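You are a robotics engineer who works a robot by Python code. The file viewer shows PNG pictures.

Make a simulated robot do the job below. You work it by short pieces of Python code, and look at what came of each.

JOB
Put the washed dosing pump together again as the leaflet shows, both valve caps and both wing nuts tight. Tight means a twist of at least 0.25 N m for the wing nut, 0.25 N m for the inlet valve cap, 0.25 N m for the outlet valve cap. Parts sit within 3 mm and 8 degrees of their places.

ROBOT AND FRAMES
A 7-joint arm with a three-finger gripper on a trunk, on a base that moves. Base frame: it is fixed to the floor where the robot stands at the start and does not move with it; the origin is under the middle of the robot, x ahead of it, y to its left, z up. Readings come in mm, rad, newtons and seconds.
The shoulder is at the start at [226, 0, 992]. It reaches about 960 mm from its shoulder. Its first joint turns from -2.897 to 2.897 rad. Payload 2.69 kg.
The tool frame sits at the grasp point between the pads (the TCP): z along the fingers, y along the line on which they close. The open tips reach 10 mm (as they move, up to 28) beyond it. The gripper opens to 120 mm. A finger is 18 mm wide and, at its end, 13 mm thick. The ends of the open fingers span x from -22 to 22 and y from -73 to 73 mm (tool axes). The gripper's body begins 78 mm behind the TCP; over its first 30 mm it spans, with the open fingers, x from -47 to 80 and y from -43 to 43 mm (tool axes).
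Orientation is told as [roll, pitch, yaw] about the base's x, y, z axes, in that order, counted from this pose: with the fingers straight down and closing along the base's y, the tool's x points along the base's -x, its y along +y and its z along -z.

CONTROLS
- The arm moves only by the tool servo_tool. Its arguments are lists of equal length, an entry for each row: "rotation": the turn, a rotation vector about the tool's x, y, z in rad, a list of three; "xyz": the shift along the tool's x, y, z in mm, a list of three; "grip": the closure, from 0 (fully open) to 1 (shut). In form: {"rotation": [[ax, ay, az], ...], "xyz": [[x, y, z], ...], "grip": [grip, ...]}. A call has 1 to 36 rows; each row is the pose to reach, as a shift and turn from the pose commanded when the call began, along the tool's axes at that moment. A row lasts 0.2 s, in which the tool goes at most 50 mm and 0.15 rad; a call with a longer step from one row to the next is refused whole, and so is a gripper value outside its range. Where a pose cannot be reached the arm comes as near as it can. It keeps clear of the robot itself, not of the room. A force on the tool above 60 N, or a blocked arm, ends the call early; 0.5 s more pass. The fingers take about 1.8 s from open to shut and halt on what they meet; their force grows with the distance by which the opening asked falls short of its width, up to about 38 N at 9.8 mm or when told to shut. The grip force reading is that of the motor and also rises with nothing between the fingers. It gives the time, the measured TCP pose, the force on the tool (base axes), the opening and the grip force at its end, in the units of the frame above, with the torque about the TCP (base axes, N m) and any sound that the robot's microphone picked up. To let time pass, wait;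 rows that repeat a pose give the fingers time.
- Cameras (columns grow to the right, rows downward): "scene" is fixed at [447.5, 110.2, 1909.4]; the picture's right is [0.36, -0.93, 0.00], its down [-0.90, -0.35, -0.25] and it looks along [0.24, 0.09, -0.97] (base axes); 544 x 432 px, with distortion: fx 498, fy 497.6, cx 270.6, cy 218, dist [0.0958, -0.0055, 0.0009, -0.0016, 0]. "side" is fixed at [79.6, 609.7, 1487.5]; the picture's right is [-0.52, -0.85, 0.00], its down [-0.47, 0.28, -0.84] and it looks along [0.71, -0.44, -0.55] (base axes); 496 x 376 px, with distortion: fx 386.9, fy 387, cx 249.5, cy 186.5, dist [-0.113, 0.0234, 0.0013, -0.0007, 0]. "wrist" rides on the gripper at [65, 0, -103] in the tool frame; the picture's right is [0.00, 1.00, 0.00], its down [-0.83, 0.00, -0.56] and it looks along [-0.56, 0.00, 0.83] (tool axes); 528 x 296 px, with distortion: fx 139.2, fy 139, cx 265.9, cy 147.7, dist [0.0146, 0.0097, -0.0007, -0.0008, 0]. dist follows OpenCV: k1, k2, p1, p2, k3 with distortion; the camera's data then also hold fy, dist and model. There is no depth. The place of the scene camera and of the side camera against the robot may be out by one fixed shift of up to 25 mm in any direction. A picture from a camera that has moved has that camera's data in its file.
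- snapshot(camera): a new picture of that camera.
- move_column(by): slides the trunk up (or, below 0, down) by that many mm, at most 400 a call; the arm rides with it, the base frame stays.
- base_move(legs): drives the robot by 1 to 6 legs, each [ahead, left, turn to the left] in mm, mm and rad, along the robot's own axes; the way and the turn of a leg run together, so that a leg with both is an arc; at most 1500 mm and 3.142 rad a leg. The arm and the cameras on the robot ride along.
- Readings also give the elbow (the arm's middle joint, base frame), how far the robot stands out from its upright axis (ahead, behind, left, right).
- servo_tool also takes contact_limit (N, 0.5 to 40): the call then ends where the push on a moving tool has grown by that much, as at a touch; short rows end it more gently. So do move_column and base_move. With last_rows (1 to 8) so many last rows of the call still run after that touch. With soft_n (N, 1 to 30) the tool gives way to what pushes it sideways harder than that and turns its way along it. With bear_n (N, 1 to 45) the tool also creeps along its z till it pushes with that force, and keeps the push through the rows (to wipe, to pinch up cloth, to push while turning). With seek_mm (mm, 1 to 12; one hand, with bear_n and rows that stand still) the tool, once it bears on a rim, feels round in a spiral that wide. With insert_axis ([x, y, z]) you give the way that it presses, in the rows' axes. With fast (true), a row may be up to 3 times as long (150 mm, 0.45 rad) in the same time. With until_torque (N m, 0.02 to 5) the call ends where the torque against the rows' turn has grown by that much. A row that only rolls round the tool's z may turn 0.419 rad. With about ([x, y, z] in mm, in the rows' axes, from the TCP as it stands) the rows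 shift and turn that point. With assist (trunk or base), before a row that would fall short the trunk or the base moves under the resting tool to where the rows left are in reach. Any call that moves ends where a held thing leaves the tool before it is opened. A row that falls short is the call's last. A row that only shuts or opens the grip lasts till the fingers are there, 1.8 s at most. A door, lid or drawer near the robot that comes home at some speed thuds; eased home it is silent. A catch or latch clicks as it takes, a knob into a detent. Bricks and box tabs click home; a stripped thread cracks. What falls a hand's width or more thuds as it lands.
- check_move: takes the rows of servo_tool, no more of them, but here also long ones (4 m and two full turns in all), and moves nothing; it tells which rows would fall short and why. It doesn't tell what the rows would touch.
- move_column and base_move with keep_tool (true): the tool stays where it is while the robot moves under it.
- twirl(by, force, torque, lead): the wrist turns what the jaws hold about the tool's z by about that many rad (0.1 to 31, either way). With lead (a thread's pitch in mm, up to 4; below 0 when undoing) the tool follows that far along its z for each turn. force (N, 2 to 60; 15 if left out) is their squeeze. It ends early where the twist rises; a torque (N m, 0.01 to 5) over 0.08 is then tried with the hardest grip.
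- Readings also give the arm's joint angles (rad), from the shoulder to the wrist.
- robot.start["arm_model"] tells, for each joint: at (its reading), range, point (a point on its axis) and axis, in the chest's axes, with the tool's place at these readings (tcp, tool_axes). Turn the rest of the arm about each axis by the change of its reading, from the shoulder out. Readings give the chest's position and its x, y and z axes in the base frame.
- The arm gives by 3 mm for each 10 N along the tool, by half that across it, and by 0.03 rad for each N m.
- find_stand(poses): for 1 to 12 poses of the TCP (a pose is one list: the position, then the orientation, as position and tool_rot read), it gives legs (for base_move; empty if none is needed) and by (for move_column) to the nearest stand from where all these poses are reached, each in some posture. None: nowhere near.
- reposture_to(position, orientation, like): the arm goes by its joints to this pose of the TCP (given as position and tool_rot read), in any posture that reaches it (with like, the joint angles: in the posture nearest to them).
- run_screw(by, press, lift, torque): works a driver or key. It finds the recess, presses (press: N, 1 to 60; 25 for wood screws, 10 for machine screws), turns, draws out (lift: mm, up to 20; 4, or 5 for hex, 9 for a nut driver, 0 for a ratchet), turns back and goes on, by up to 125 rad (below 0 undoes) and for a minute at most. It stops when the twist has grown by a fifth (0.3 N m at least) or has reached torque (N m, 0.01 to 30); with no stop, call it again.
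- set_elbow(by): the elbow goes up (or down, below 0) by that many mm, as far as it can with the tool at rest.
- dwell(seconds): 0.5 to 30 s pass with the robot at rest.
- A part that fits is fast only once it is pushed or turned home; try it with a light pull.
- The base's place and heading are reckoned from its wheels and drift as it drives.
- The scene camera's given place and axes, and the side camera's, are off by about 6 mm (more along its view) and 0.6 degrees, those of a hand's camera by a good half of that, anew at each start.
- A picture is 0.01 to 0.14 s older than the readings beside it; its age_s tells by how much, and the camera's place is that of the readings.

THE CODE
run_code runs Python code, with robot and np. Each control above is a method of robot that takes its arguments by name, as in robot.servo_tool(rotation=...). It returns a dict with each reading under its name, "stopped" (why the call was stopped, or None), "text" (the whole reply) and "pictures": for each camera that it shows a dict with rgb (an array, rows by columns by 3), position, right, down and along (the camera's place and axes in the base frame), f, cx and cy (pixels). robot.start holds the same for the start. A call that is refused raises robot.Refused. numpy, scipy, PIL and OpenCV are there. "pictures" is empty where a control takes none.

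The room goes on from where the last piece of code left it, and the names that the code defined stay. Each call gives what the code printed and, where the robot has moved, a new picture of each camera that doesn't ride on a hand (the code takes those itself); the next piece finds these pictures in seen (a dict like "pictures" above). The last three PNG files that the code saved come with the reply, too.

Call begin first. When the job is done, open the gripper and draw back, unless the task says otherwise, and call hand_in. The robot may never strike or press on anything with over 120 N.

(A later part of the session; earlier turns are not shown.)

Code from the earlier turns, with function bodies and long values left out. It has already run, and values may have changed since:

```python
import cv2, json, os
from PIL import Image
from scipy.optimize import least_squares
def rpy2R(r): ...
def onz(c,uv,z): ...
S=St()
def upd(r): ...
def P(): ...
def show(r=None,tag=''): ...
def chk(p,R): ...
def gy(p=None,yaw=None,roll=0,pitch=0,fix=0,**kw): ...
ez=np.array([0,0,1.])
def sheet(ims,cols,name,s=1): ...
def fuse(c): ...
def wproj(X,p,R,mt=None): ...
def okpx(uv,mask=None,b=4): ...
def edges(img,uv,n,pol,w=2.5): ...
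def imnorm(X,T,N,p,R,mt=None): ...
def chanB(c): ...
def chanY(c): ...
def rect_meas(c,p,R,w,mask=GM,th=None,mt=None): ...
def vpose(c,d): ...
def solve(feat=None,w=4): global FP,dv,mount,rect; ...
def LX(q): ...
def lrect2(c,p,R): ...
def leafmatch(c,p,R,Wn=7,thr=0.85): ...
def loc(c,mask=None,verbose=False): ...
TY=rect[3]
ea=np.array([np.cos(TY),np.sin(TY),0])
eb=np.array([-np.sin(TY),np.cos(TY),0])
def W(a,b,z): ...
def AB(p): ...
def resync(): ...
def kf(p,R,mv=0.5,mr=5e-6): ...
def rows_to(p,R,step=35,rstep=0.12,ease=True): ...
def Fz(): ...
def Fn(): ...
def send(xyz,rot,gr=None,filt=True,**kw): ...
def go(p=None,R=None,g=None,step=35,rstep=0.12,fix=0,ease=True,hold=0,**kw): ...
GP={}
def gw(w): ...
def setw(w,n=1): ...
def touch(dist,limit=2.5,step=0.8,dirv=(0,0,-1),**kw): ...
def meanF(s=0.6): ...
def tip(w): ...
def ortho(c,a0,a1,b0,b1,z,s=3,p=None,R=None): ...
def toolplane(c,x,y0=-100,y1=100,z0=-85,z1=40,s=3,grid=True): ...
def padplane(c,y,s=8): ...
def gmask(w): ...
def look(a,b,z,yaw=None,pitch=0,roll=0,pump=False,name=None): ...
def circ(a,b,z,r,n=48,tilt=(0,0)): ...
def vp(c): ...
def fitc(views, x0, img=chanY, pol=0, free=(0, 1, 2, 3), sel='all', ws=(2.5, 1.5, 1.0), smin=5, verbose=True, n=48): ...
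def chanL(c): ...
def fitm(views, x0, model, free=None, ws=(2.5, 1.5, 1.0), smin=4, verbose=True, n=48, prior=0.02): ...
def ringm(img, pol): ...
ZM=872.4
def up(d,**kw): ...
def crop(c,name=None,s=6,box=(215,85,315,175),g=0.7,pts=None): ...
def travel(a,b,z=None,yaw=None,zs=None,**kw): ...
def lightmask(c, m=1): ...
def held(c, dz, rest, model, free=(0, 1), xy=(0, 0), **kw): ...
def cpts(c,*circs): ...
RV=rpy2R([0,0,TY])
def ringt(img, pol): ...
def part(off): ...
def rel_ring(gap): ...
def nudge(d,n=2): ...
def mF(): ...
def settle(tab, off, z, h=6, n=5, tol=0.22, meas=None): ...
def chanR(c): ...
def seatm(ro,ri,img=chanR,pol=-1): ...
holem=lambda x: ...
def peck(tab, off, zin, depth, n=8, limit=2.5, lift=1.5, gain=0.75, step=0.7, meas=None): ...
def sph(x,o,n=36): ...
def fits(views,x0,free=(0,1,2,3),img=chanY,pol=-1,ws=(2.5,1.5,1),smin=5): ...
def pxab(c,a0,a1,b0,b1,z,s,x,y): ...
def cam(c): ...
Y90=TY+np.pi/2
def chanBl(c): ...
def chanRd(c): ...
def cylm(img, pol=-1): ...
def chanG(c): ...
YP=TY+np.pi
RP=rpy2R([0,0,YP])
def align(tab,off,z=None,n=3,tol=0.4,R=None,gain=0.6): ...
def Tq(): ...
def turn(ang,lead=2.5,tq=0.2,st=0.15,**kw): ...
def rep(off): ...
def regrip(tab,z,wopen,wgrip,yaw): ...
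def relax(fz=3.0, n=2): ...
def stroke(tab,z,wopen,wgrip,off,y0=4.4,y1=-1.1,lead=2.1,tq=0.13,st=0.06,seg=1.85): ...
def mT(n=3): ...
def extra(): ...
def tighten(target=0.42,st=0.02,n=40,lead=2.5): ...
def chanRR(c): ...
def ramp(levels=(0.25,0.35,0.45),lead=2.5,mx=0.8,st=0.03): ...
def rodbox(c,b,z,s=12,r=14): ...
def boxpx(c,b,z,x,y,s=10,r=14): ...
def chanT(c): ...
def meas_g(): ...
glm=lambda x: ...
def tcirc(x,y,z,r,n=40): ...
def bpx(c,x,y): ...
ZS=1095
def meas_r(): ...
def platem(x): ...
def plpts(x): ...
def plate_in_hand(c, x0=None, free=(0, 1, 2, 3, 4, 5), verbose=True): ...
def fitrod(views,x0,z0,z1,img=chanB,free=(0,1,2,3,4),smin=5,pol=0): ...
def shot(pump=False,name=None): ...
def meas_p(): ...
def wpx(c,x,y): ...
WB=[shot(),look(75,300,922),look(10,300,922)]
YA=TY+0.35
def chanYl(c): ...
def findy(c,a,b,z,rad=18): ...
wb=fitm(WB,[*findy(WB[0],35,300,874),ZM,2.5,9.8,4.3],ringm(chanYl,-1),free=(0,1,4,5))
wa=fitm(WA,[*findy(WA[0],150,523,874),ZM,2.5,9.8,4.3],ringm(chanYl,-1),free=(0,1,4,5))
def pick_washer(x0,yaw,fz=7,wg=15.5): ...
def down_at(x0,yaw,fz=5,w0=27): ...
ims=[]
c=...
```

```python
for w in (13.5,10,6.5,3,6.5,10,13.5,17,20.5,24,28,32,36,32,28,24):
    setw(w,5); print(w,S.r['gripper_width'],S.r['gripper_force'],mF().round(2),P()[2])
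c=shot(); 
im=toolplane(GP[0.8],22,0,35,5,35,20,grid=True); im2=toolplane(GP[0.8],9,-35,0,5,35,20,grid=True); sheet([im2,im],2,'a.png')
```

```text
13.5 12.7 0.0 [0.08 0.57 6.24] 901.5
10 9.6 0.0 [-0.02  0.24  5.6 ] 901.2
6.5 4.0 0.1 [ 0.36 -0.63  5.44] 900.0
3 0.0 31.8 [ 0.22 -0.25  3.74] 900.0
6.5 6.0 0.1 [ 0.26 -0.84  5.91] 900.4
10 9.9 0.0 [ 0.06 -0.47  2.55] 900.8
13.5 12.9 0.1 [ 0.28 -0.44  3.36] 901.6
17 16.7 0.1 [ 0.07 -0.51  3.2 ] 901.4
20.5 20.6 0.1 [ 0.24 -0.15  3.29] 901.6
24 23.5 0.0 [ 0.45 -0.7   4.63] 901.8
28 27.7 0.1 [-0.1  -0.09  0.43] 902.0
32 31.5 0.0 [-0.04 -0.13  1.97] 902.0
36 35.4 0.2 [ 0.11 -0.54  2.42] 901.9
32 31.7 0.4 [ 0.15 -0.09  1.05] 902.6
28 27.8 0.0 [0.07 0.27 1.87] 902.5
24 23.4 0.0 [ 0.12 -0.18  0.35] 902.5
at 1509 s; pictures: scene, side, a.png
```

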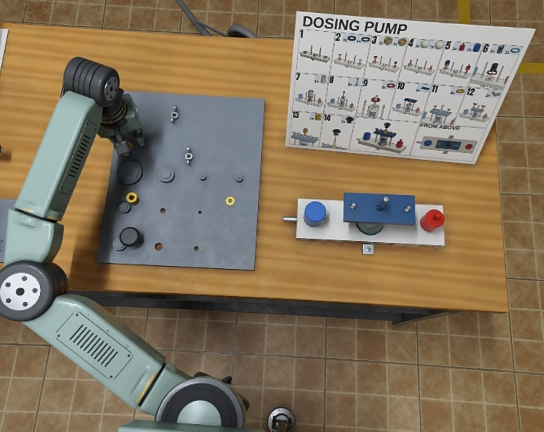

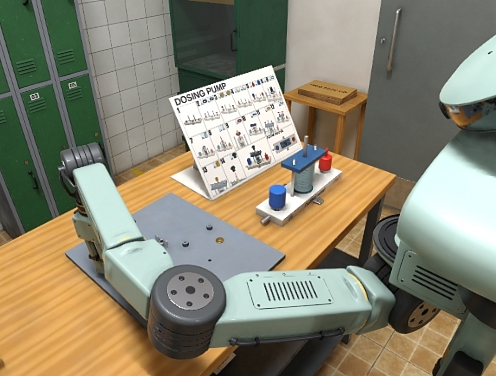

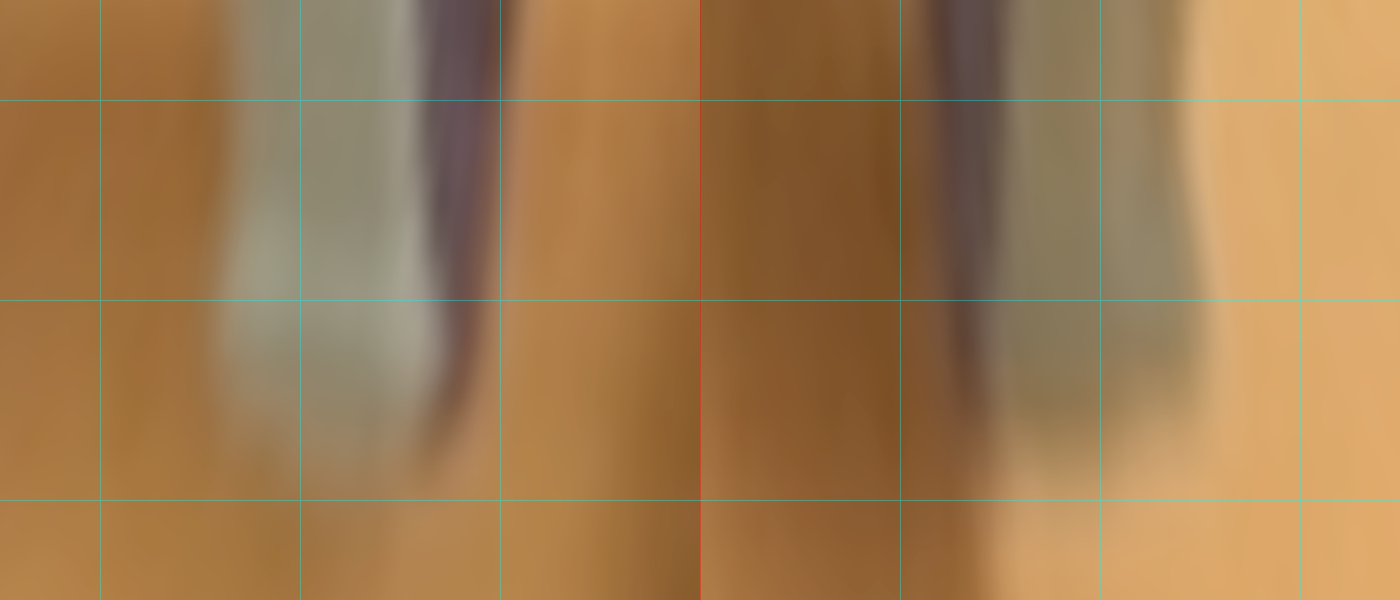

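```python
resync(); up(22,step=6); setw(60)
WA=[look(152,530,922,yaw=YA),look(180,545,922,yaw=YA),look(152,575,922,yaw=YA)]
for v in WA: v['mask']=lightmask(v,2)
wa=fitm(WA,[*findy(WA[0],152,526,874),ZM,2,10.2,3.5],ringm(chanYl,-1),free=(0,1,4,5))
def fitedge(views,b0,a0,a1,sg):
    # mat top edge along a; sg=+1 left edge; only views from inside the mat
    x=np.array([b0,b0],float); s=np.linspace(0,1,30)
    def pts(x): 
        X=W(a0,x[0],ZM)+s[:,None]*(W(a1,x[1],ZM)-W(a0,x[0],ZM)); return X,np.tile(ea,(30,1)),np.tile(eb*sg,(30,1))
    for w in(6,3,1.5):
        ms=[]
        for c in views:
            p,R=vp(c); uv,n=imnorm(*pts(x),p,R); m_,sc=edges(chanRR(c),uv,n,1,w); k=np.where(okpx(uv,c['mask'])&(sc>8))[0]; ms.append((k,m_[k],n[k],p,R))
        s_=least_squares(lambda y:np.concatenate([((wproj(pts(y)[0][k],p,R)-m_)*n).sum(1) for k,m_,n,p,R in ms if len(k)]),x,loss='soft_l1',f_scale=0.2); x=s_.x
    print('edge',x,len(s_.fun),np.median(np.abs(s_.fun))); return x
eL=fitedge(WA[:2],556,100,200,1); eR=fitedge(WB,256,-20,90,-1)
sheet([ortho(WA[0],110,195,505,590,ZM,4),ortho(WA[2],110,195,505,590,ZM,4),ortho(WB[0],-10,75,235,320,ZM,4)],3,'a.png')
```

```text
fit [150.39 536.76 872.4    2.    10.44   3.33] n 280 med 0.3
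edge [560.895 580.434] 10 0.3878894242371861
edge [259.35  264.007] 11 0.37783404293643225
at 1515 s; pictures: scene, side, a.png
```

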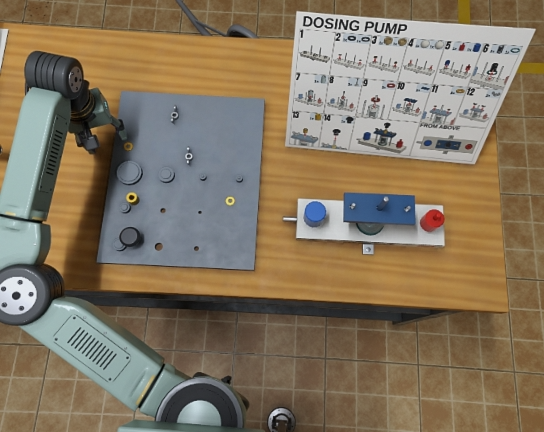

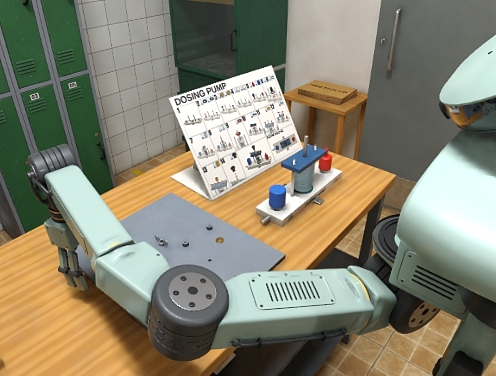

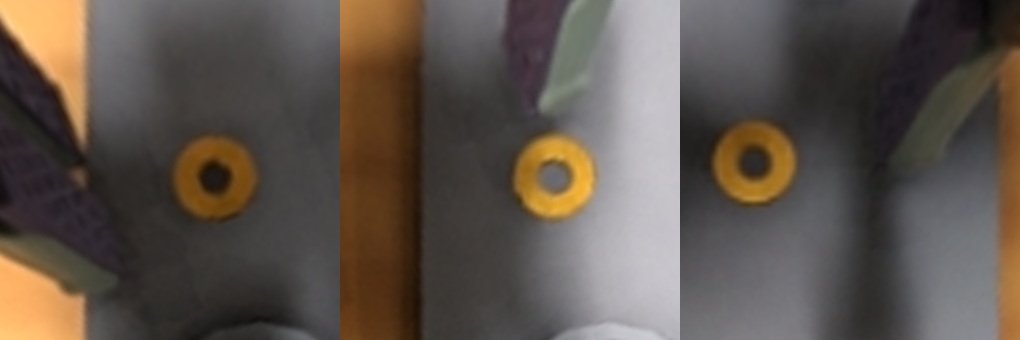

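```python
eL=fitedge(WA[:2],568.5,110,195,1); eR=fitedge(WB,240,-20,80,-1)
setw(24)
for ro in(-0.26,-0.32):
    print(ro,chk(W(150,575,900),[ro,0,TY]))
go(W(150,545,930),[0,0,TY]); show()
for ro in(-0.26,-0.32):
    print(ro,chk(W(150,575,900),[ro,0,TY]))
print(S.r['elbow'],S.r['joint angles'])
```

```text
edge [569.365 568.872] 33 0.1343485018649947
edge [239.886 239.634] 63 0.2840343720216851
-0.26 every row is in reach
-0.32 every row is in reach
 t 1517.1 p [729.5, 564.3, 928.5] rot [-0.004, 0.003, 0.315] F [-0.5, -0.3, -0.3] T [0.02, -0.06, -0.03] w 23.5 gf 0.1 stop None
   | joints allow a turn about the tool's z of: [0.0, -5.934]
-0.26 would fall short: row 1 (row 1: joint 7 at its end (1 is at the shoulder); short by 8.0 mm and 0.052 rad; another posture of the arm reaches the last pose; with assist the robot looks for a place from which the rows are in reach)
-0.32 would fall short: row 1 (row 1: joint 7 at its end (1 is at the shoulder); short by 11.0 mm and 0.087 rad; another posture of the arm reaches the last pose; with assist the robot looks for a place from which the rows are in reach)
[383.8, 501.9, 1080.7] [-1.136, 1.792, 1.403, 1.302, 1.391, 1.789, 2.904]
at 1517 s; pictures: scene, side
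```

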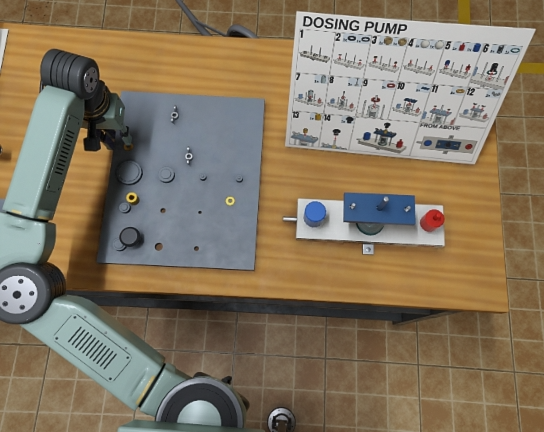

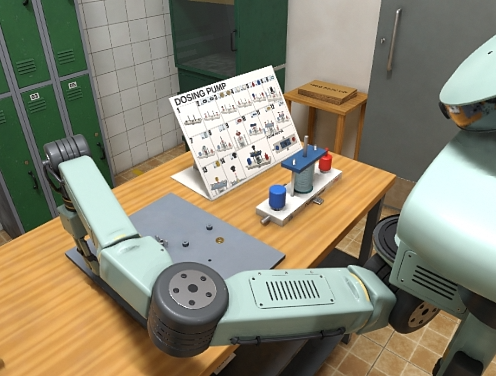

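```python
EL=569.1; ER=239.8; TH=0.27
gy(W(150.4,537,935),YP); print(chk(W(150,570,895),[TH,0,YP]))
def seew(x0,c=None):
    c=c or shot(); c['mask']=lightmask(c); return c,fitm([c],[x0[0],x0[1],ZM,2,10.3,3.4],ringm(chanYl,-1),free=(0,1),ws=(4,2.5,1.5,1))
setw(25); go(W(150.4,537.6,908),RP,step=6,fix=1); c,x=seew(wa)
go(W(x[0],x[1]+0.6,905),RP,step=3); hit=touch(9,limit=1.8,step=0.5); print(hit,S.C[2]-tip(25))
nudge((0,0,-0.3),1); print(mF())
nudge((0,20,0),12); print(mF()); c,x=seew([x[0],x[1]+16]); print('tcp',AB(c['p']))
crop(c,'a.png',6,(220,90,310,165));
```

```text
every row is in reach
fit [149.63 535.94 872.4    2.    10.3    3.4 ] n 89 med 0.31
True 872.7010391258881
[-0.337  0.257  0.29 ]
[ 0.029 -0.493  2.49 ]
fit [149.83 551.12 872.4    2.    10.3    3.4 ] n 76 med 0.2
tcp [149.322 556.524 900.955]
at 1536 s; pictures: scene, side, a.png
```

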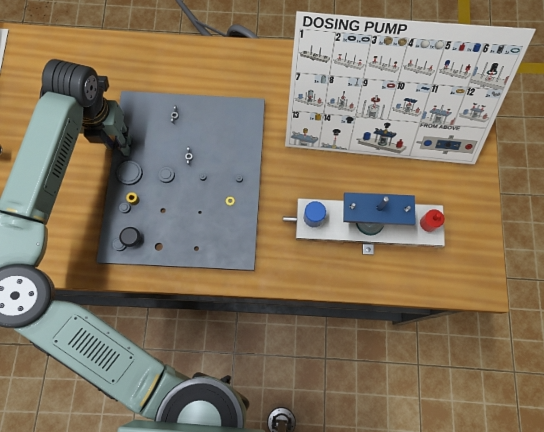

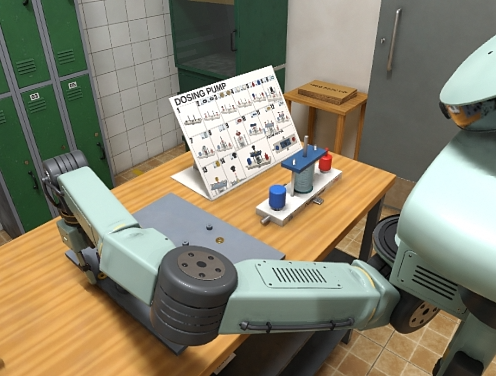

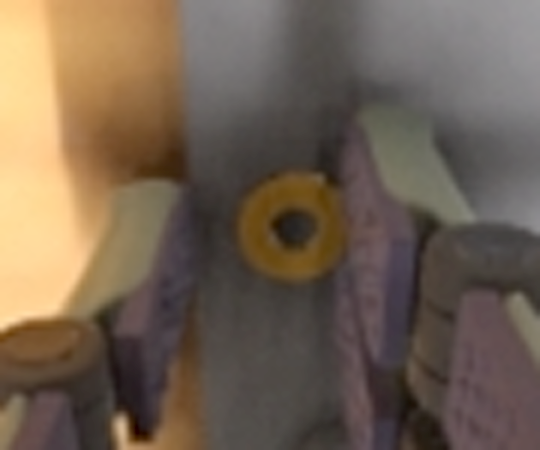

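```python
def edge_b(c,b0,a,sg):
    p,R=vp(c); s=np.r_[np.linspace(-50,-25,10),np.linspace(28,50,10)]; X=np.array([W(a+t,b0,ZM) for t in s]); T=np.tile(ea,(20,1)); N=np.tile(eb*sg,(20,1))
    uv,n=imnorm(X,T,N,p,R); m_,sc=edges(chanYl(c),uv,n,1,3); k=okpx(uv,lightmask(c,2))&(sc>4)
    if k.sum()<3: return np.nan
    q=np.array([AB(onz(cam(c),u,ZM)) for u in m_[k]]); return float(np.median(q[:,1]))
print(edge_b(c,EL,150,1))
nudge((0,9,0),6); c,x=seew([x[0],x[1]+9]); eb_=edge_b(c,EL,150,1); print('inside',eb_-x[1],mF())
d=eb_-x[1]-5.2; assert 0<d<6
nudge((0,d,0),4); c,x=seew([x[0],x[1]+d]); eb_=edge_b(c,EL,150,1); print('inside',eb_-x[1],mF())
nudge((0,-3,0.5),2); nudge((0,0,14),4); resync(); c,x=seew(x); print('inside',edge_b(c,EL,150,1)-x[1]); wa2=x
crop(c,'a.png',6,(220,80,310,155));
```

```text
568.9190720321195
fit [150.14 559.2  872.4    2.    10.3    3.4 ] n 73 med 0.24
inside 10.130498807991785 [ 0.109 -0.183  2.86 ]
fit [150.39 563.56 872.4    2.    10.3    3.4 ] n 74 med 0.38
inside 5.516439903780338 [-0.128 -1.041  4.26 ]
fit [149.18 564.45 872.4    2.    10.3    3.4 ] n 74 med 0.24
inside 4.934038193523179
at 1541 s; pictures: scene, side, a.png
```

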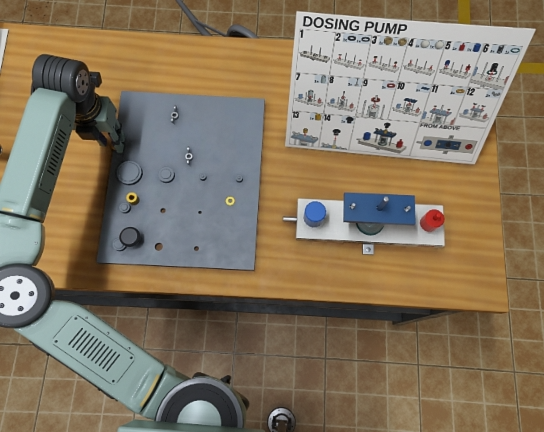

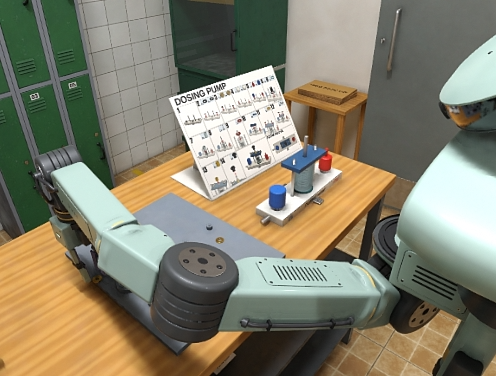

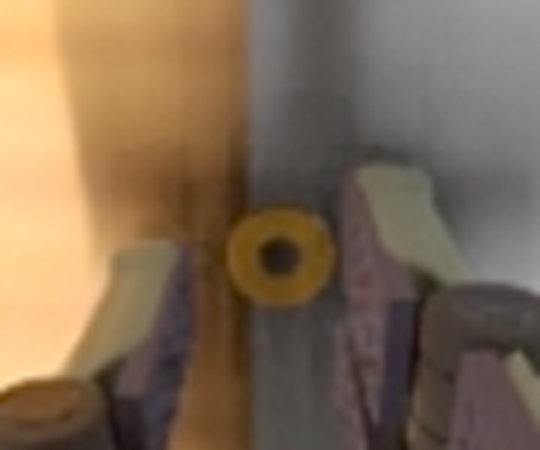

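```python
def rolled_pick(x0,yaw,sg,wg=16.2):
    R=rpy2R([TH,0,yaw]); setw(26)
    go(W(x0[0],x0[1]+sg*7.2,ZM+22+16),R,fix=1,step=6); c,x=seew(x0); print('tcp',AB(c['p']))
    go(W(x[0],x[1]+sg*7.2,ZM+22+4.5),R,step=2,contact_limit=2.5); c,x2=seew(x); e=x2[:2]+[0,sg*7.2]-AB(c['p'])[:2]; print('err',e)
    if np.linalg.norm(e)>0.7: nudge((0.7*e[0],0.7*e[1],0),1)
    hit=touch(7,limit=1.8,step=0.5); c,x=seew(x); print(hit,'tcp',AB(c['p']),'depth',c['p'][2]-ZM)
    return c,x,R
c,x,Rw=rolled_pick(wa2,YP,1); ims=[crop(c,None,7,(230,95,300,160))]
assert 20.5<c['p'][2]-ZM<24
nudge((0,0,-0.7),1); print(mF())
setw(22,2); print(mF()); setw(16.2,3); show(); c=shot(); ims.append(crop(c,None,7,(230,95,300,160))); sheet(ims,2,'a.png')
```

```text
fit [150.07 563.39 872.4    2.    10.3    3.4 ] n 82 med 0.2
tcp [148.889 571.489 910.979]
fit [150.54 562.74 872.4    2.    10.3    3.4 ] n 83 med 0.14
err [ 0.764 -0.877]
fit [150.06 563.43 872.4    2.    10.3    3.4 ] n 83 med 0.29
True tcp [150.699 571.168 895.111] depth 22.7106674945627
[ 0.576 -0.008  2.11 ]
[ 0.815 -0.759  2.68 ]
 t 1551.8 p [724.0, 588.3, 896.7] rot [0.274, 0.0, -2.833] F [-0.1, -1.8, 4.0] T [-0.08, -0.08, -0.01] w 18.2 gf 4.3 stop None
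   | mean force: [0.6, -1.65, 3.38]
   | joints allow a turn about the tool's z of: [2.967, -3.142]
at 1552 s; pictures: scene, side, a.png
```

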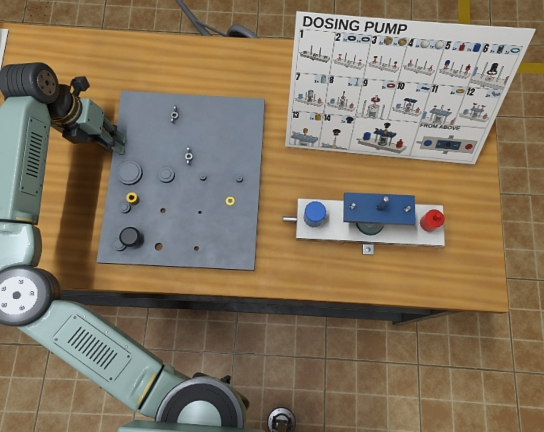

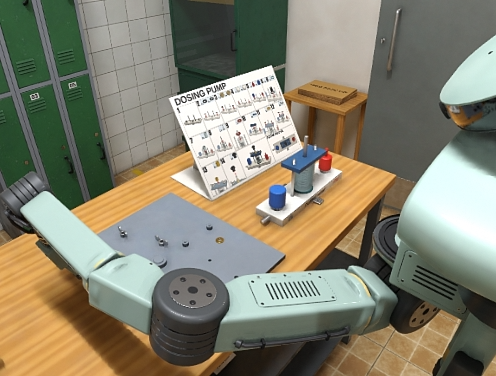

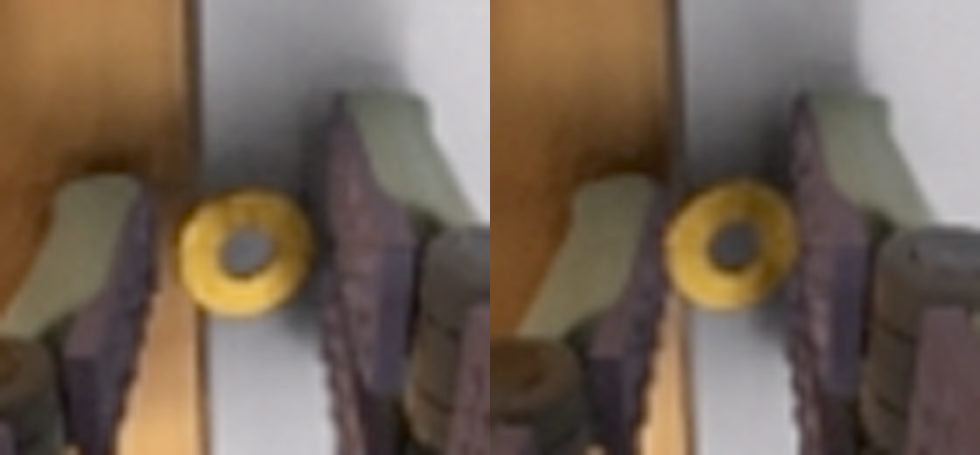

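```python
zg=c['p'][2]
def washer_in_hand(c,o0,img=chanYl,pol=-1,free=(0,1,6,7)):
    p,R=vp(c); c2=dict(c); c2['mask']=lightmask(c,0); q=AB(p+R@o0)
    x=fitm([c2],[*q,2,10.3,3.4,0,0],ringt(img,pol),free=free,ws=(2,1.5,1))
    o=R.T@(W(*x[:3])-p); print('  in hand',o.round(2),'w',S.r['gripper_width'],S.r['gripper_force']); return o,x
o0=Rw.T@np.array([0,0,-(zg-ZM)])+Rw.T@(-7.2*eb); print(o0)
ow,x=washer_in_hand(c,o0)
nudge((0,0,3.2),4); print(mF()); c=shot(); ow,x=washer_in_hand(c,ow); ims=[crop(c,None,7,(230,95,300,160))]
upd(robot.dwell(seconds=20)); c=shot(); ow,x=washer_in_hand(c,ow)
for d in [(8,0,0),(-8,0,0),(8,0,0),(-8,0,0)]: nudge(d,1)
c=shot(); ow,x=washer_in_hand(c,ow); ims.append(crop(c,None,7,(230,95,300,160))); sheet(ims,2,'a.png')
resync()
for yw in(TY,Y90,YP):
    print(yw,[robot.find_stand(poses=[list(map(float,W(0,b,1025)))+[TH,0,float((yw+np.pi)%(2*np.pi)-np.pi)]])['text'][:120] for b in(52,-52)])
```

```text
[ 0.     0.589 24.865]
fit [150.38 562.13 872.43   2.    10.3    3.4   -0.06   0.02] n 80 med 0.14
  in hand [ 0.02  1.09 25.01] w 18.2 4.3
[ 0.219  0.255 -0.6  ]
fit [150.43 562.96 873.85   2.    10.3    3.4   -0.08   0.11] n 81 med 0.19
  in hand [ 0.06  0.91 24.96] w 18.1 3.8
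fit [150.94 561.91 873.9    2.    10.3    3.4   -0.     0.03] n 77 med 0.2
  in hand [ 0.56  1.94 25.24] w 17.0 0.5
fit [150.38 560.56 873.96   2.    10.3    3.4    0.02  -0.03] n 74 med 0.19
  in hand [ 0.55  2.45 25.38] w 16.5 0.0
0.3141204419531648 ['legs: []\nby: 0.0', 'legs: [[75.0, 0.0, 0.0]]\nby: 0.0']
1.8849167687480612 ['legs: []\nby: 0.0', 'legs: [[75.0, 0.0, 0.0]]\nby: 0.0']
3.455713095542958 ['legs: []\nby: 0.0', 'legs: []\nby: 0.0']
at 1576 s; pictures: scene, side, a.png
```

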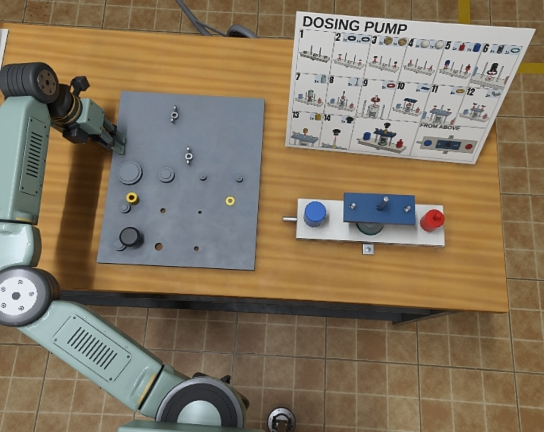

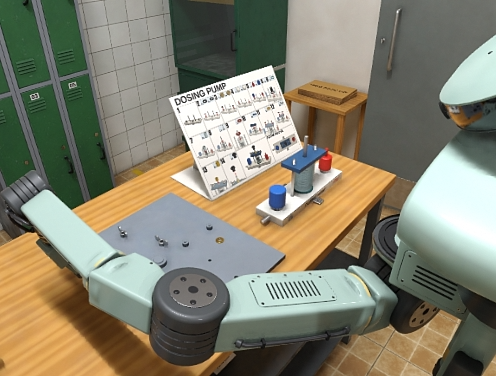

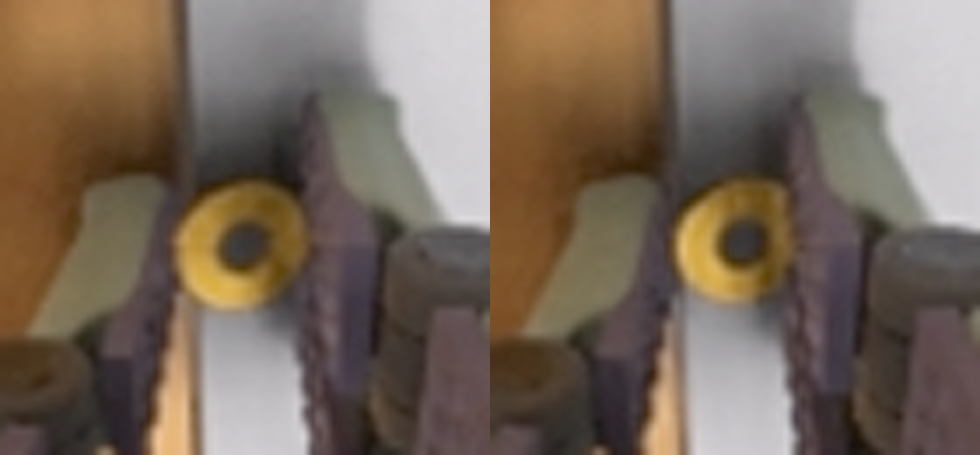

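```python
setw(26); nudge((0,0,25),4); resync(); go(W(150,560,935),RP); c,wa3=seew([150.4,561]); print('inside',edge_b(c,EL,150,1)-wa3[1])
setw(60); go(W(84,371,945),RP)
PG=[look(84,371,925,yaw=YP),look(45,371,925,yaw=YP),look(120,365,935,yaw=YP),look(86,286,925,yaw=YP),look(45,286,925,yaw=YP),look(125,286,925,yaw=YP)]
for v in PG: v['mask']=lightmask(v,2)
ims=[(255*(ortho(c,69,99,356,386,882.4,10)/255.)**0.7).astype(np.uint8) for c in PG[:3]]+[(255*(ortho(c,71,101,271,301,882.4,10)/255.)**0.7).astype(np.uint8) for c in PG[3:]]
sheet(ims,6,'a.png')
```

```text
fit [149.54 559.49 872.4    2.    10.3    3.4 ] n 84 med 0.44
inside 9.271927701003733
at 1591 s; pictures: scene, side, a.png
```

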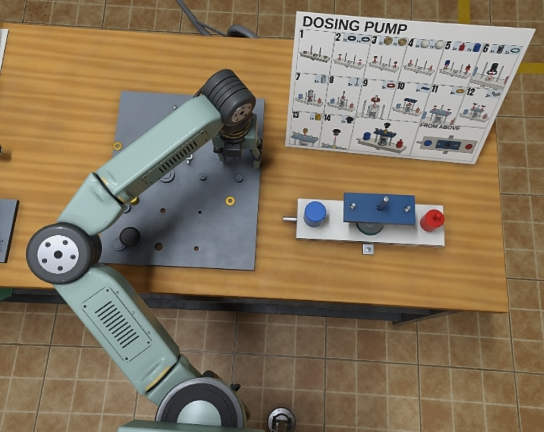

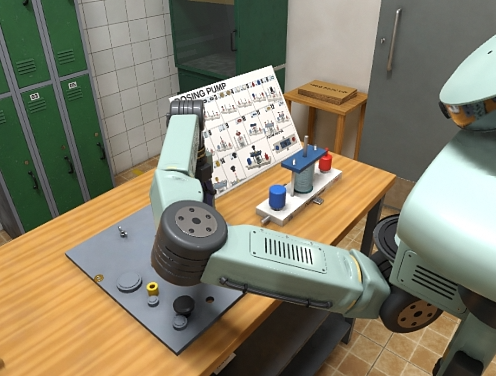

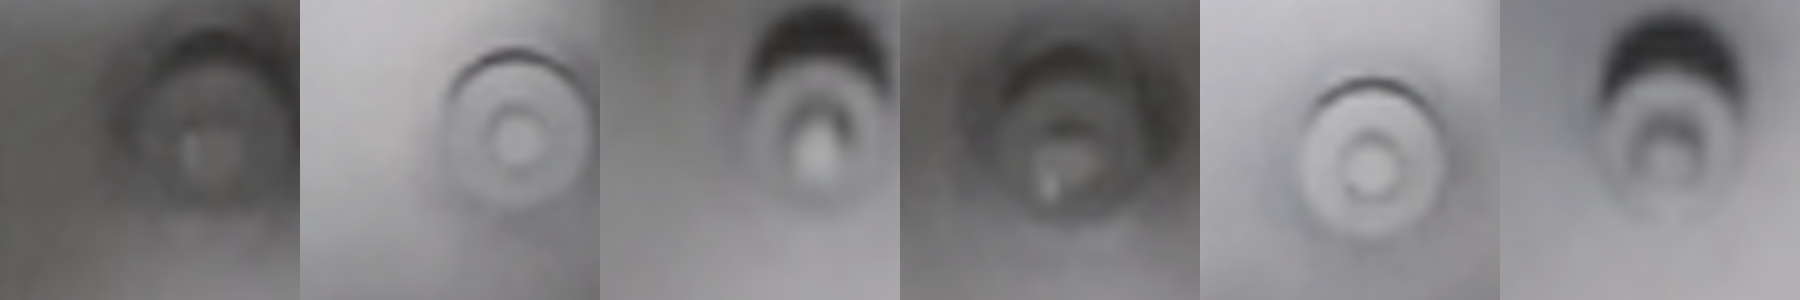

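```python
PEGA=np.array([85.4,364.3]); PEGB=np.array([84.8,284.0])
def slide_to_edge(x0,yaw,sg,E,inside=5.2):
    R=rpy2R([0,0,yaw]); setw(25); gy(W(x0[0],x0[1]+sg*0.6,908),yaw,step=8,fix=1); c,x=seew(x0)
    go(W(x[0],x[1]+sg*0.6,905),R,step=3); hit=touch(9,limit=1.8,step=0.5); nudge((0,0,-0.3),1)
    first=True
    for i in range(8):
        d=sg*(E-x[1])-inside
        if d<0.6: break
        m=min(20,d if d<6 else d-3)
        nudge((0,sg*(m+(4.3 if first else 0)),0),int(m/1.7)+3); first=False; f=mF(); c,x=seew([x[0],x[1]+sg*m]); e_=edge_b(c,E,x[0],sg); print('  edge seen',e_,'F',f)
        if np.isfinite(e_) and abs(e_-E)<2: x=x.copy(); x[1]+=E-e_
        if f[2]<0.3: nudge((0,0,-0.4),1)
        if f[2]>4: nudge((0,0,0.5),1)
    nudge((0,-sg*3,0.5),2); nudge((0,0,14),4); resync(); c,x=seew(x); print('inside',sg*(edge_b(c,E,x[0],sg)-x[1])); return x
def hop(R,peg,zlift,ow=np.array([0.0,1.0,25.0])):
    t0=S.r['time']; p0=S.C.copy(); tgt=W(peg[0],peg[1],889.5)-R@ow; top=zlift-(R@ow)[2]
    pts=[p0+ez*3,p0+ez*12,np.r_[p0[:2],0.5*(top+p0[2]+12)],np.r_[p0[:2],top]]
    L=np.linalg.norm(tgt[:2]-p0[:2]); n=max(3,int(np.ceil(L/30)))
    for s in np.linspace(0,1,n+1)[1:]:
        s=0.5*(0.5-0.5*np.cos(np.pi*s))+0.5*s; pts.append(np.r_[p0[:2]+s*(tgt[:2]-p0[:2]),top])
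    pts+=[np.r_[tgt[:2],0.4*top+0.6*tgt[2]],tgt,tgt]
    r=send([list(map(float,S.CR.T@(p-p0))) for p in pts],[[0,0,0]]*len(pts)); print('  hop',r['stopped'],r['gripper_width'],r['gripper_force'],r['time']-t0)
    c=shot(); q=AB(c['p']+c['Rr']@ow); e=peg-q[:2]; print('  at',q.round(2))
    if r['stopped'] or r['gripper_force']<0.8: return False,c
    d=S.CR.T@(0.8*(e[0]*ea+e[1]*eb)+(885.3-q[2])*ez)
    send([list(map(float,d*0.6)),list(map(float,d))],[[0,0,0]]*2,filt=False); c2=shot(); print('  release at',AB(c2['p']+c2['Rr']@ow).round(2),S.r['gripper_force'],S.r['wrist_force'],S.r['time']-t0)
    setw(26); return True,c2
print(chk(W(85,371,900),[TH,0,YP]),chk(W(150,570,935),[TH,0,YP]))
go(W(125,286,945)); go(W(149.5,560,945),RP); wa2=slide_to_edge(wa3,YP,1,EL)
```

```text
every row is in reach every row is in reach
fit [149.61 560.66 872.4    2.    10.3    3.4 ] n 83 med 0.46
fit [149.83 565.43 872.4    2.    10.3    3.4 ] n 68 med 0.4
  edge seen 568.6529456417936 F [ 0.    -0.873  2.4  ]
fit [149.87 565.61 872.4    2.    10.3    3.4 ] n 86 med 0.33
inside 4.527462246963182
at 1607 s; pictures: scene, side
```

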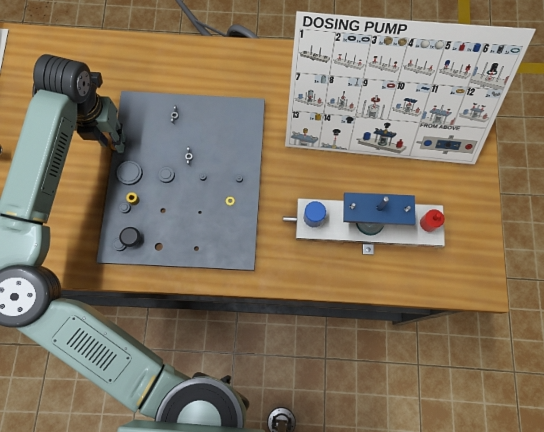

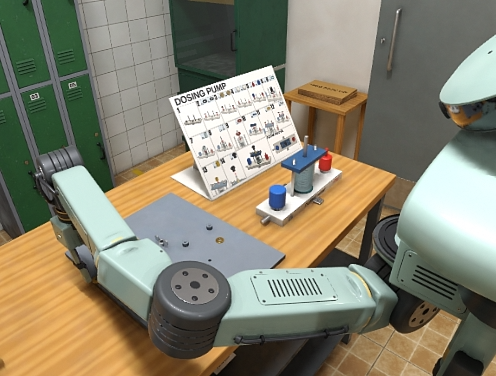

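```python
c,x,Rw=rolled_pick(wa2,YP,1)
assert 20.5<c['p'][2]-ZM<24
nudge((0,0,-0.8),1); print(mF())
setw(22,2); setw(16.5,1); show()
if S.r['gripper_force']>1.5 and S.r['gripper_width']>17.8:
    ok,c=hop(Rw,PEGA,910); print(ok)
    ims=[crop(c,None,7,(230,95,300,160))]; c=shot(); ims.append(crop(c,None,7,(230,95,300,160))); sheet(ims,2,'a.png')
```

```text
fit [149.28 564.54 872.4    2.    10.3    3.4 ] n 86 med 0.1
tcp [149.752 572.633 910.599]
fit [150.14 564.95 872.4    2.    10.3    3.4 ] n 94 med 0.25
err [0.399 1.13 ]
fit [149.56 564.34 872.4    2.    10.3    3.4 ] n 90 med 0.38
True tcp [149.419 571.816 894.953] depth 22.55324317265479
[0.518 0.137 2.11 ]
 t 1617.1 p [723.1, 589.2, 895.9] rot [0.274, 0.001, -2.831] F [0.3, -1.2, 4.4] T [-0.16, 0.06, 0.04] w 18.4 gf 4.4 stop None
   | mean force: [0.47, -1.27, 3.4]
   | joints allow a turn about the tool's z of: [2.967, -3.142]
  hop None 18.4 4.4 3.0
  at [ 85.15 364.52 888.14]
  release at [ 85.67 363.97 885.49] 3.8 [-0.1, -0.1, -0.4] 3.800000000000182
True
at 1622 s; pictures: scene, side, a.png
```

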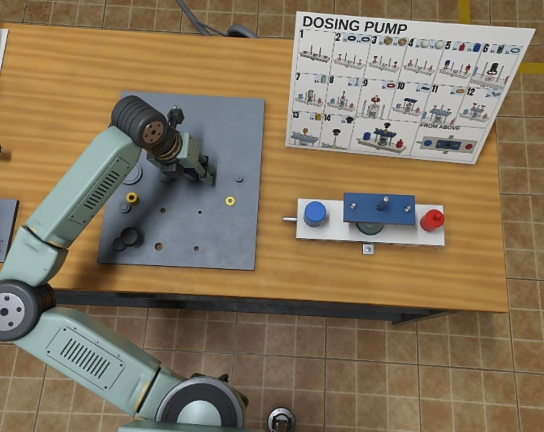

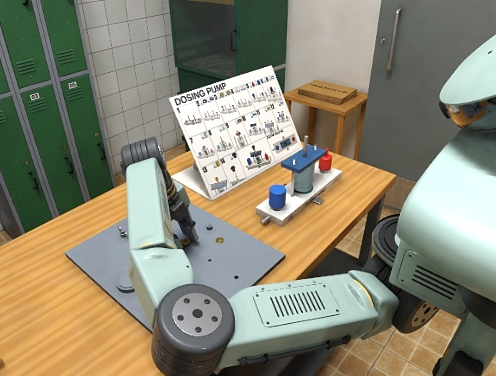

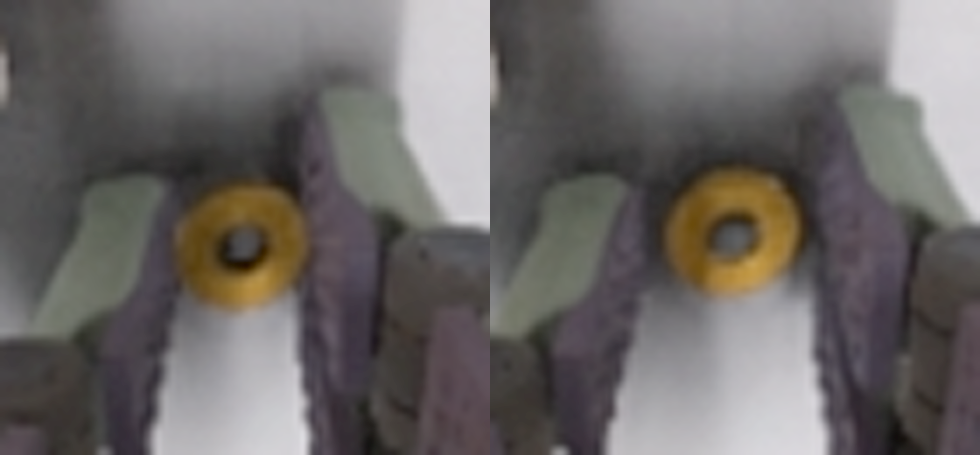

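```python
nudge((0,0,30),5); resync(); go(W(85,350,945),RP); gy(W(34,301,945),TY)
print(chk(W(34,238,895),[TH,0,TY]),chk(W(85,277,930),[TH,0,TY]))
wb2=slide_to_edge(wb,TY,-1,ER,inside=5.6)
c=shot(); crop(c,'a.png',6,(220,80,310,155));
```

```text
every row is in reach every row is in reach
fit [ 34.59 301.8  872.4    2.    10.3    3.4 ] n 92 med 0.29
fit [ 34.95 282.66 872.4    2.    10.3    3.4 ] n 82 med 0.23
  edge seen 241.04379303281848 F [0.209 0.773 3.38 ]
fit [ 35.21 261.97 872.4    2.    10.3    3.4 ] n 82 med 0.23
  edge seen 239.43002977728608 F [0.002 1.755 4.89 ]
fit [ 34.93 250.92 872.4    2.    10.3    3.4 ] n 83 med 0.31
  edge seen 240.6155069087851 F [0.141 1.437 4.98 ]
fit [ 35.55 245.7  872.4    2.    10.3    3.4 ] n 83 med 0.4
  edge seen 240.49891258461759 F [-0.147  0.647  2.83 ]
fit [ 35.41 246.85 872.4    2.    10.3    3.4 ] n 85 med 0.34
inside 6.160214892193977
at 1656 s; pictures: scene, side, a.png
```

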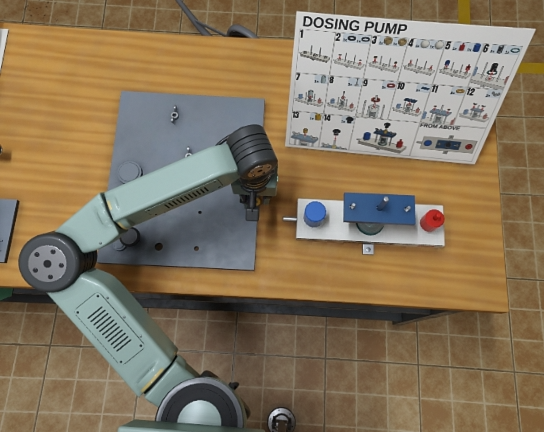

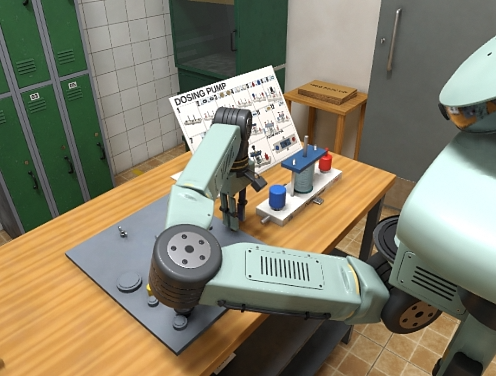

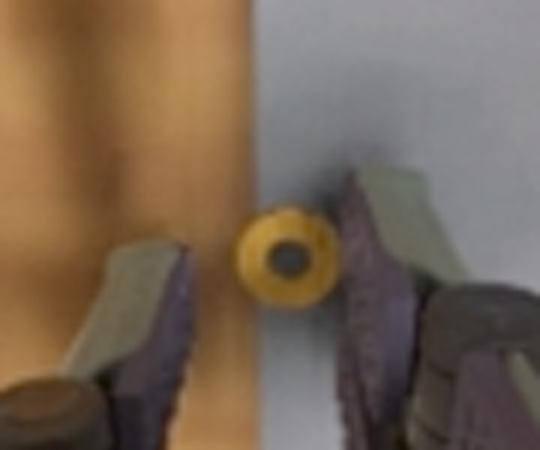

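```python
import inspect
show()
```

```text
 t 1655.7 p [714.4, 240.0, 916.4] rot [0.0, 0.0, 0.311] F [-0.1, 0.7, -0.2] T [0.0, 0.01, 0.0] w 25.1 gf 0.0 stop None
   | mean force: [-0.18, 0.08, -0.12]
   | joints allow a turn about the tool's z of: [1.047, -5.061]
at 1656 s; pictures: none, as the robot has not moved
```

```python
c,x,Rw=rolled_pick(wb2,TY,-1)
dep=c['p'][2]-ZM
crop(c,'a.png')
if 20.5<dep<24:
    nudge((0,0,-0.8),1); setw(22,2); setw(16.5,1)
    print(S.r['gripper_width'],S.r['gripper_force'])
    if S.r['gripper_force']>1.5 and S.r['gripper_width']>17.8:
        ok,c2=hop(Rw,PEGB,zlift=907)
        print(ok)
        crop(c2,'b.png')
        if ok:
            nudge((0,0,30),5); resync()
            crop(shot(),'c.png')
show()
```

```text
fit [ 35.48 247.52 872.4    2.    10.3    3.4 ] n 84 med 0.21
tcp [ 34.722 239.059 909.923]
fit [ 35.57 246.76 872.4    2.    10.3    3.4 ] n 80 med 0.22
err [ 0.292 -0.202]
fit [ 35.48 246.58 872.4    2.    10.3    3.4 ] n 84 med 0.33
True tcp [ 35.215 239.587 895.25 ] depth 22.850343256868996
18.2 3.4
  hop None 18.2 3.9 2.2000000000000455
  at [ 84.78 283.87 889.6 ]
  release at [ 85.08 283.83 885.38] 3.3 [-0.4, -0.3, 0.3] 2.900000000000091
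True
 t 1670.0 p [752.7, 287.0, 938.5] rot [0.268, 0.0, 0.316] F [-0.2, 0.0, -0.6] T [0.0, 0.0, 0.01] w 25.8 gf 0.0 stop None
   | mean force: [-0.32, -0.24, 0.25]
   | joints allow a turn about the tool's z of: [0.873, -5.061]
at 1670 s; pictures: scene, side, a.png, b.png, c.png
```

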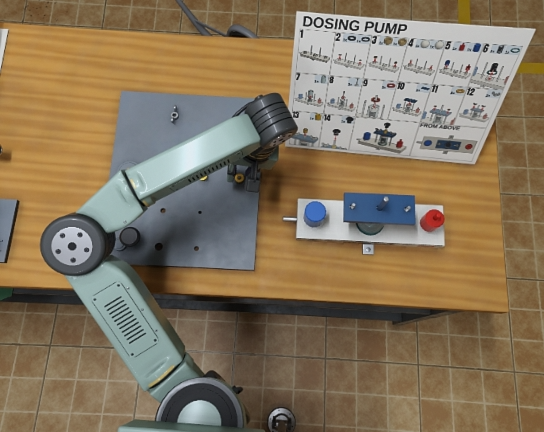

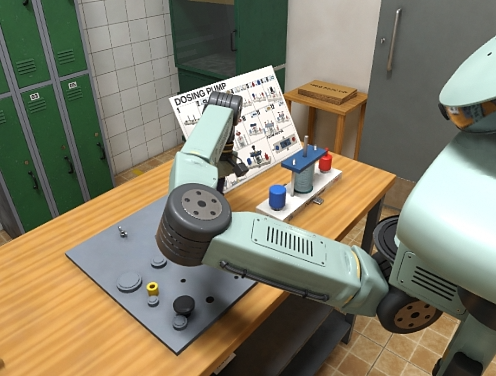

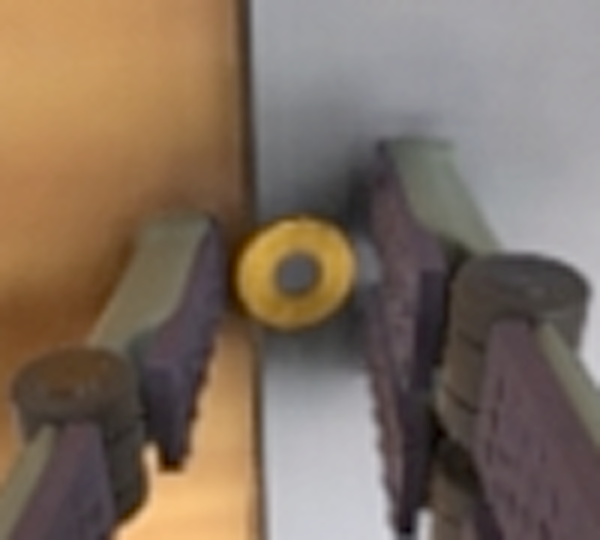

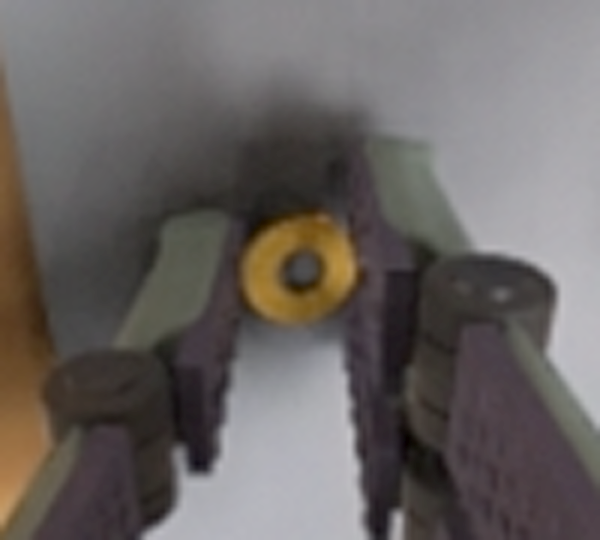

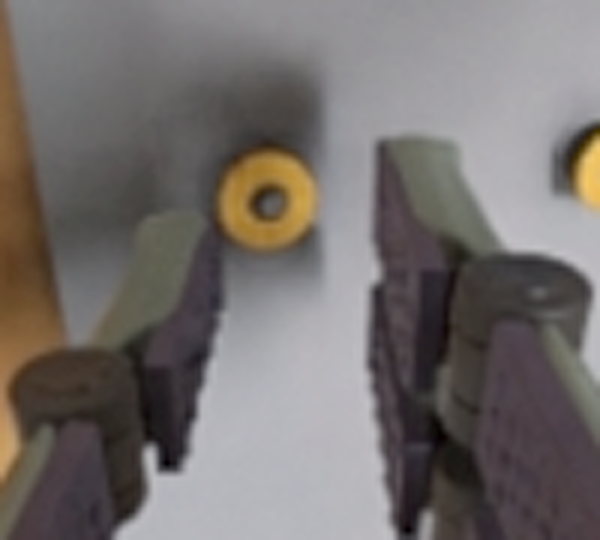

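```python
q=AB(S.C)
go(W(q[0],q[1],960),RV,step=10)
c=look(PEGB[0],PEGB[1],935); c['mask']=lightmask(c)
xB=fitm([c],[*PEGB,882.4,2,10.3,3.4,0,0],ringt(chanYl,-1),free=(0,1,6,7),ws=(3,2,1))
crop(c,'a.png')
travel(0,150,None,TY)
setw(40)
V1=[]
for (a,b,z,yw) in [(0,52,1045,TY),(-25,52,1045,TY),(0,52,1045,TY+0.8),(0,52,1045,TY-0.7)]:
    if not V1: gy(W(a,b,ZS),yw)
    V1.append(look(a,b,z,yw,pump=True))
sheet([crop(c,s=4,box=(195,65,335,195)) for c in V1],2,'b.png')
Image.fromarray(cv2.resize(V1[0]['rgb'],None,fx=2.5,fy=2.5,interpolation=cv2.INTER_CUBIC)).save('c.png')
show()
```

```text
fit [ 85.7  284.87 882.4    2.    10.3    3.4    0.21  -0.07] n 94 med 0.5
 t 1687.0 p [738.5, 49.0, 1044.0] rot [-0.004, 0.001, -0.382] F [0.2, 1.5, -0.4] T [0.01, 0.03, 0.02] w 39.7 gf 0.1 stop None
   | joints allow a turn about the tool's z of: [0.524, -5.411]
at 1687 s; pictures: scene, side, a.png, b.png, c.png
```

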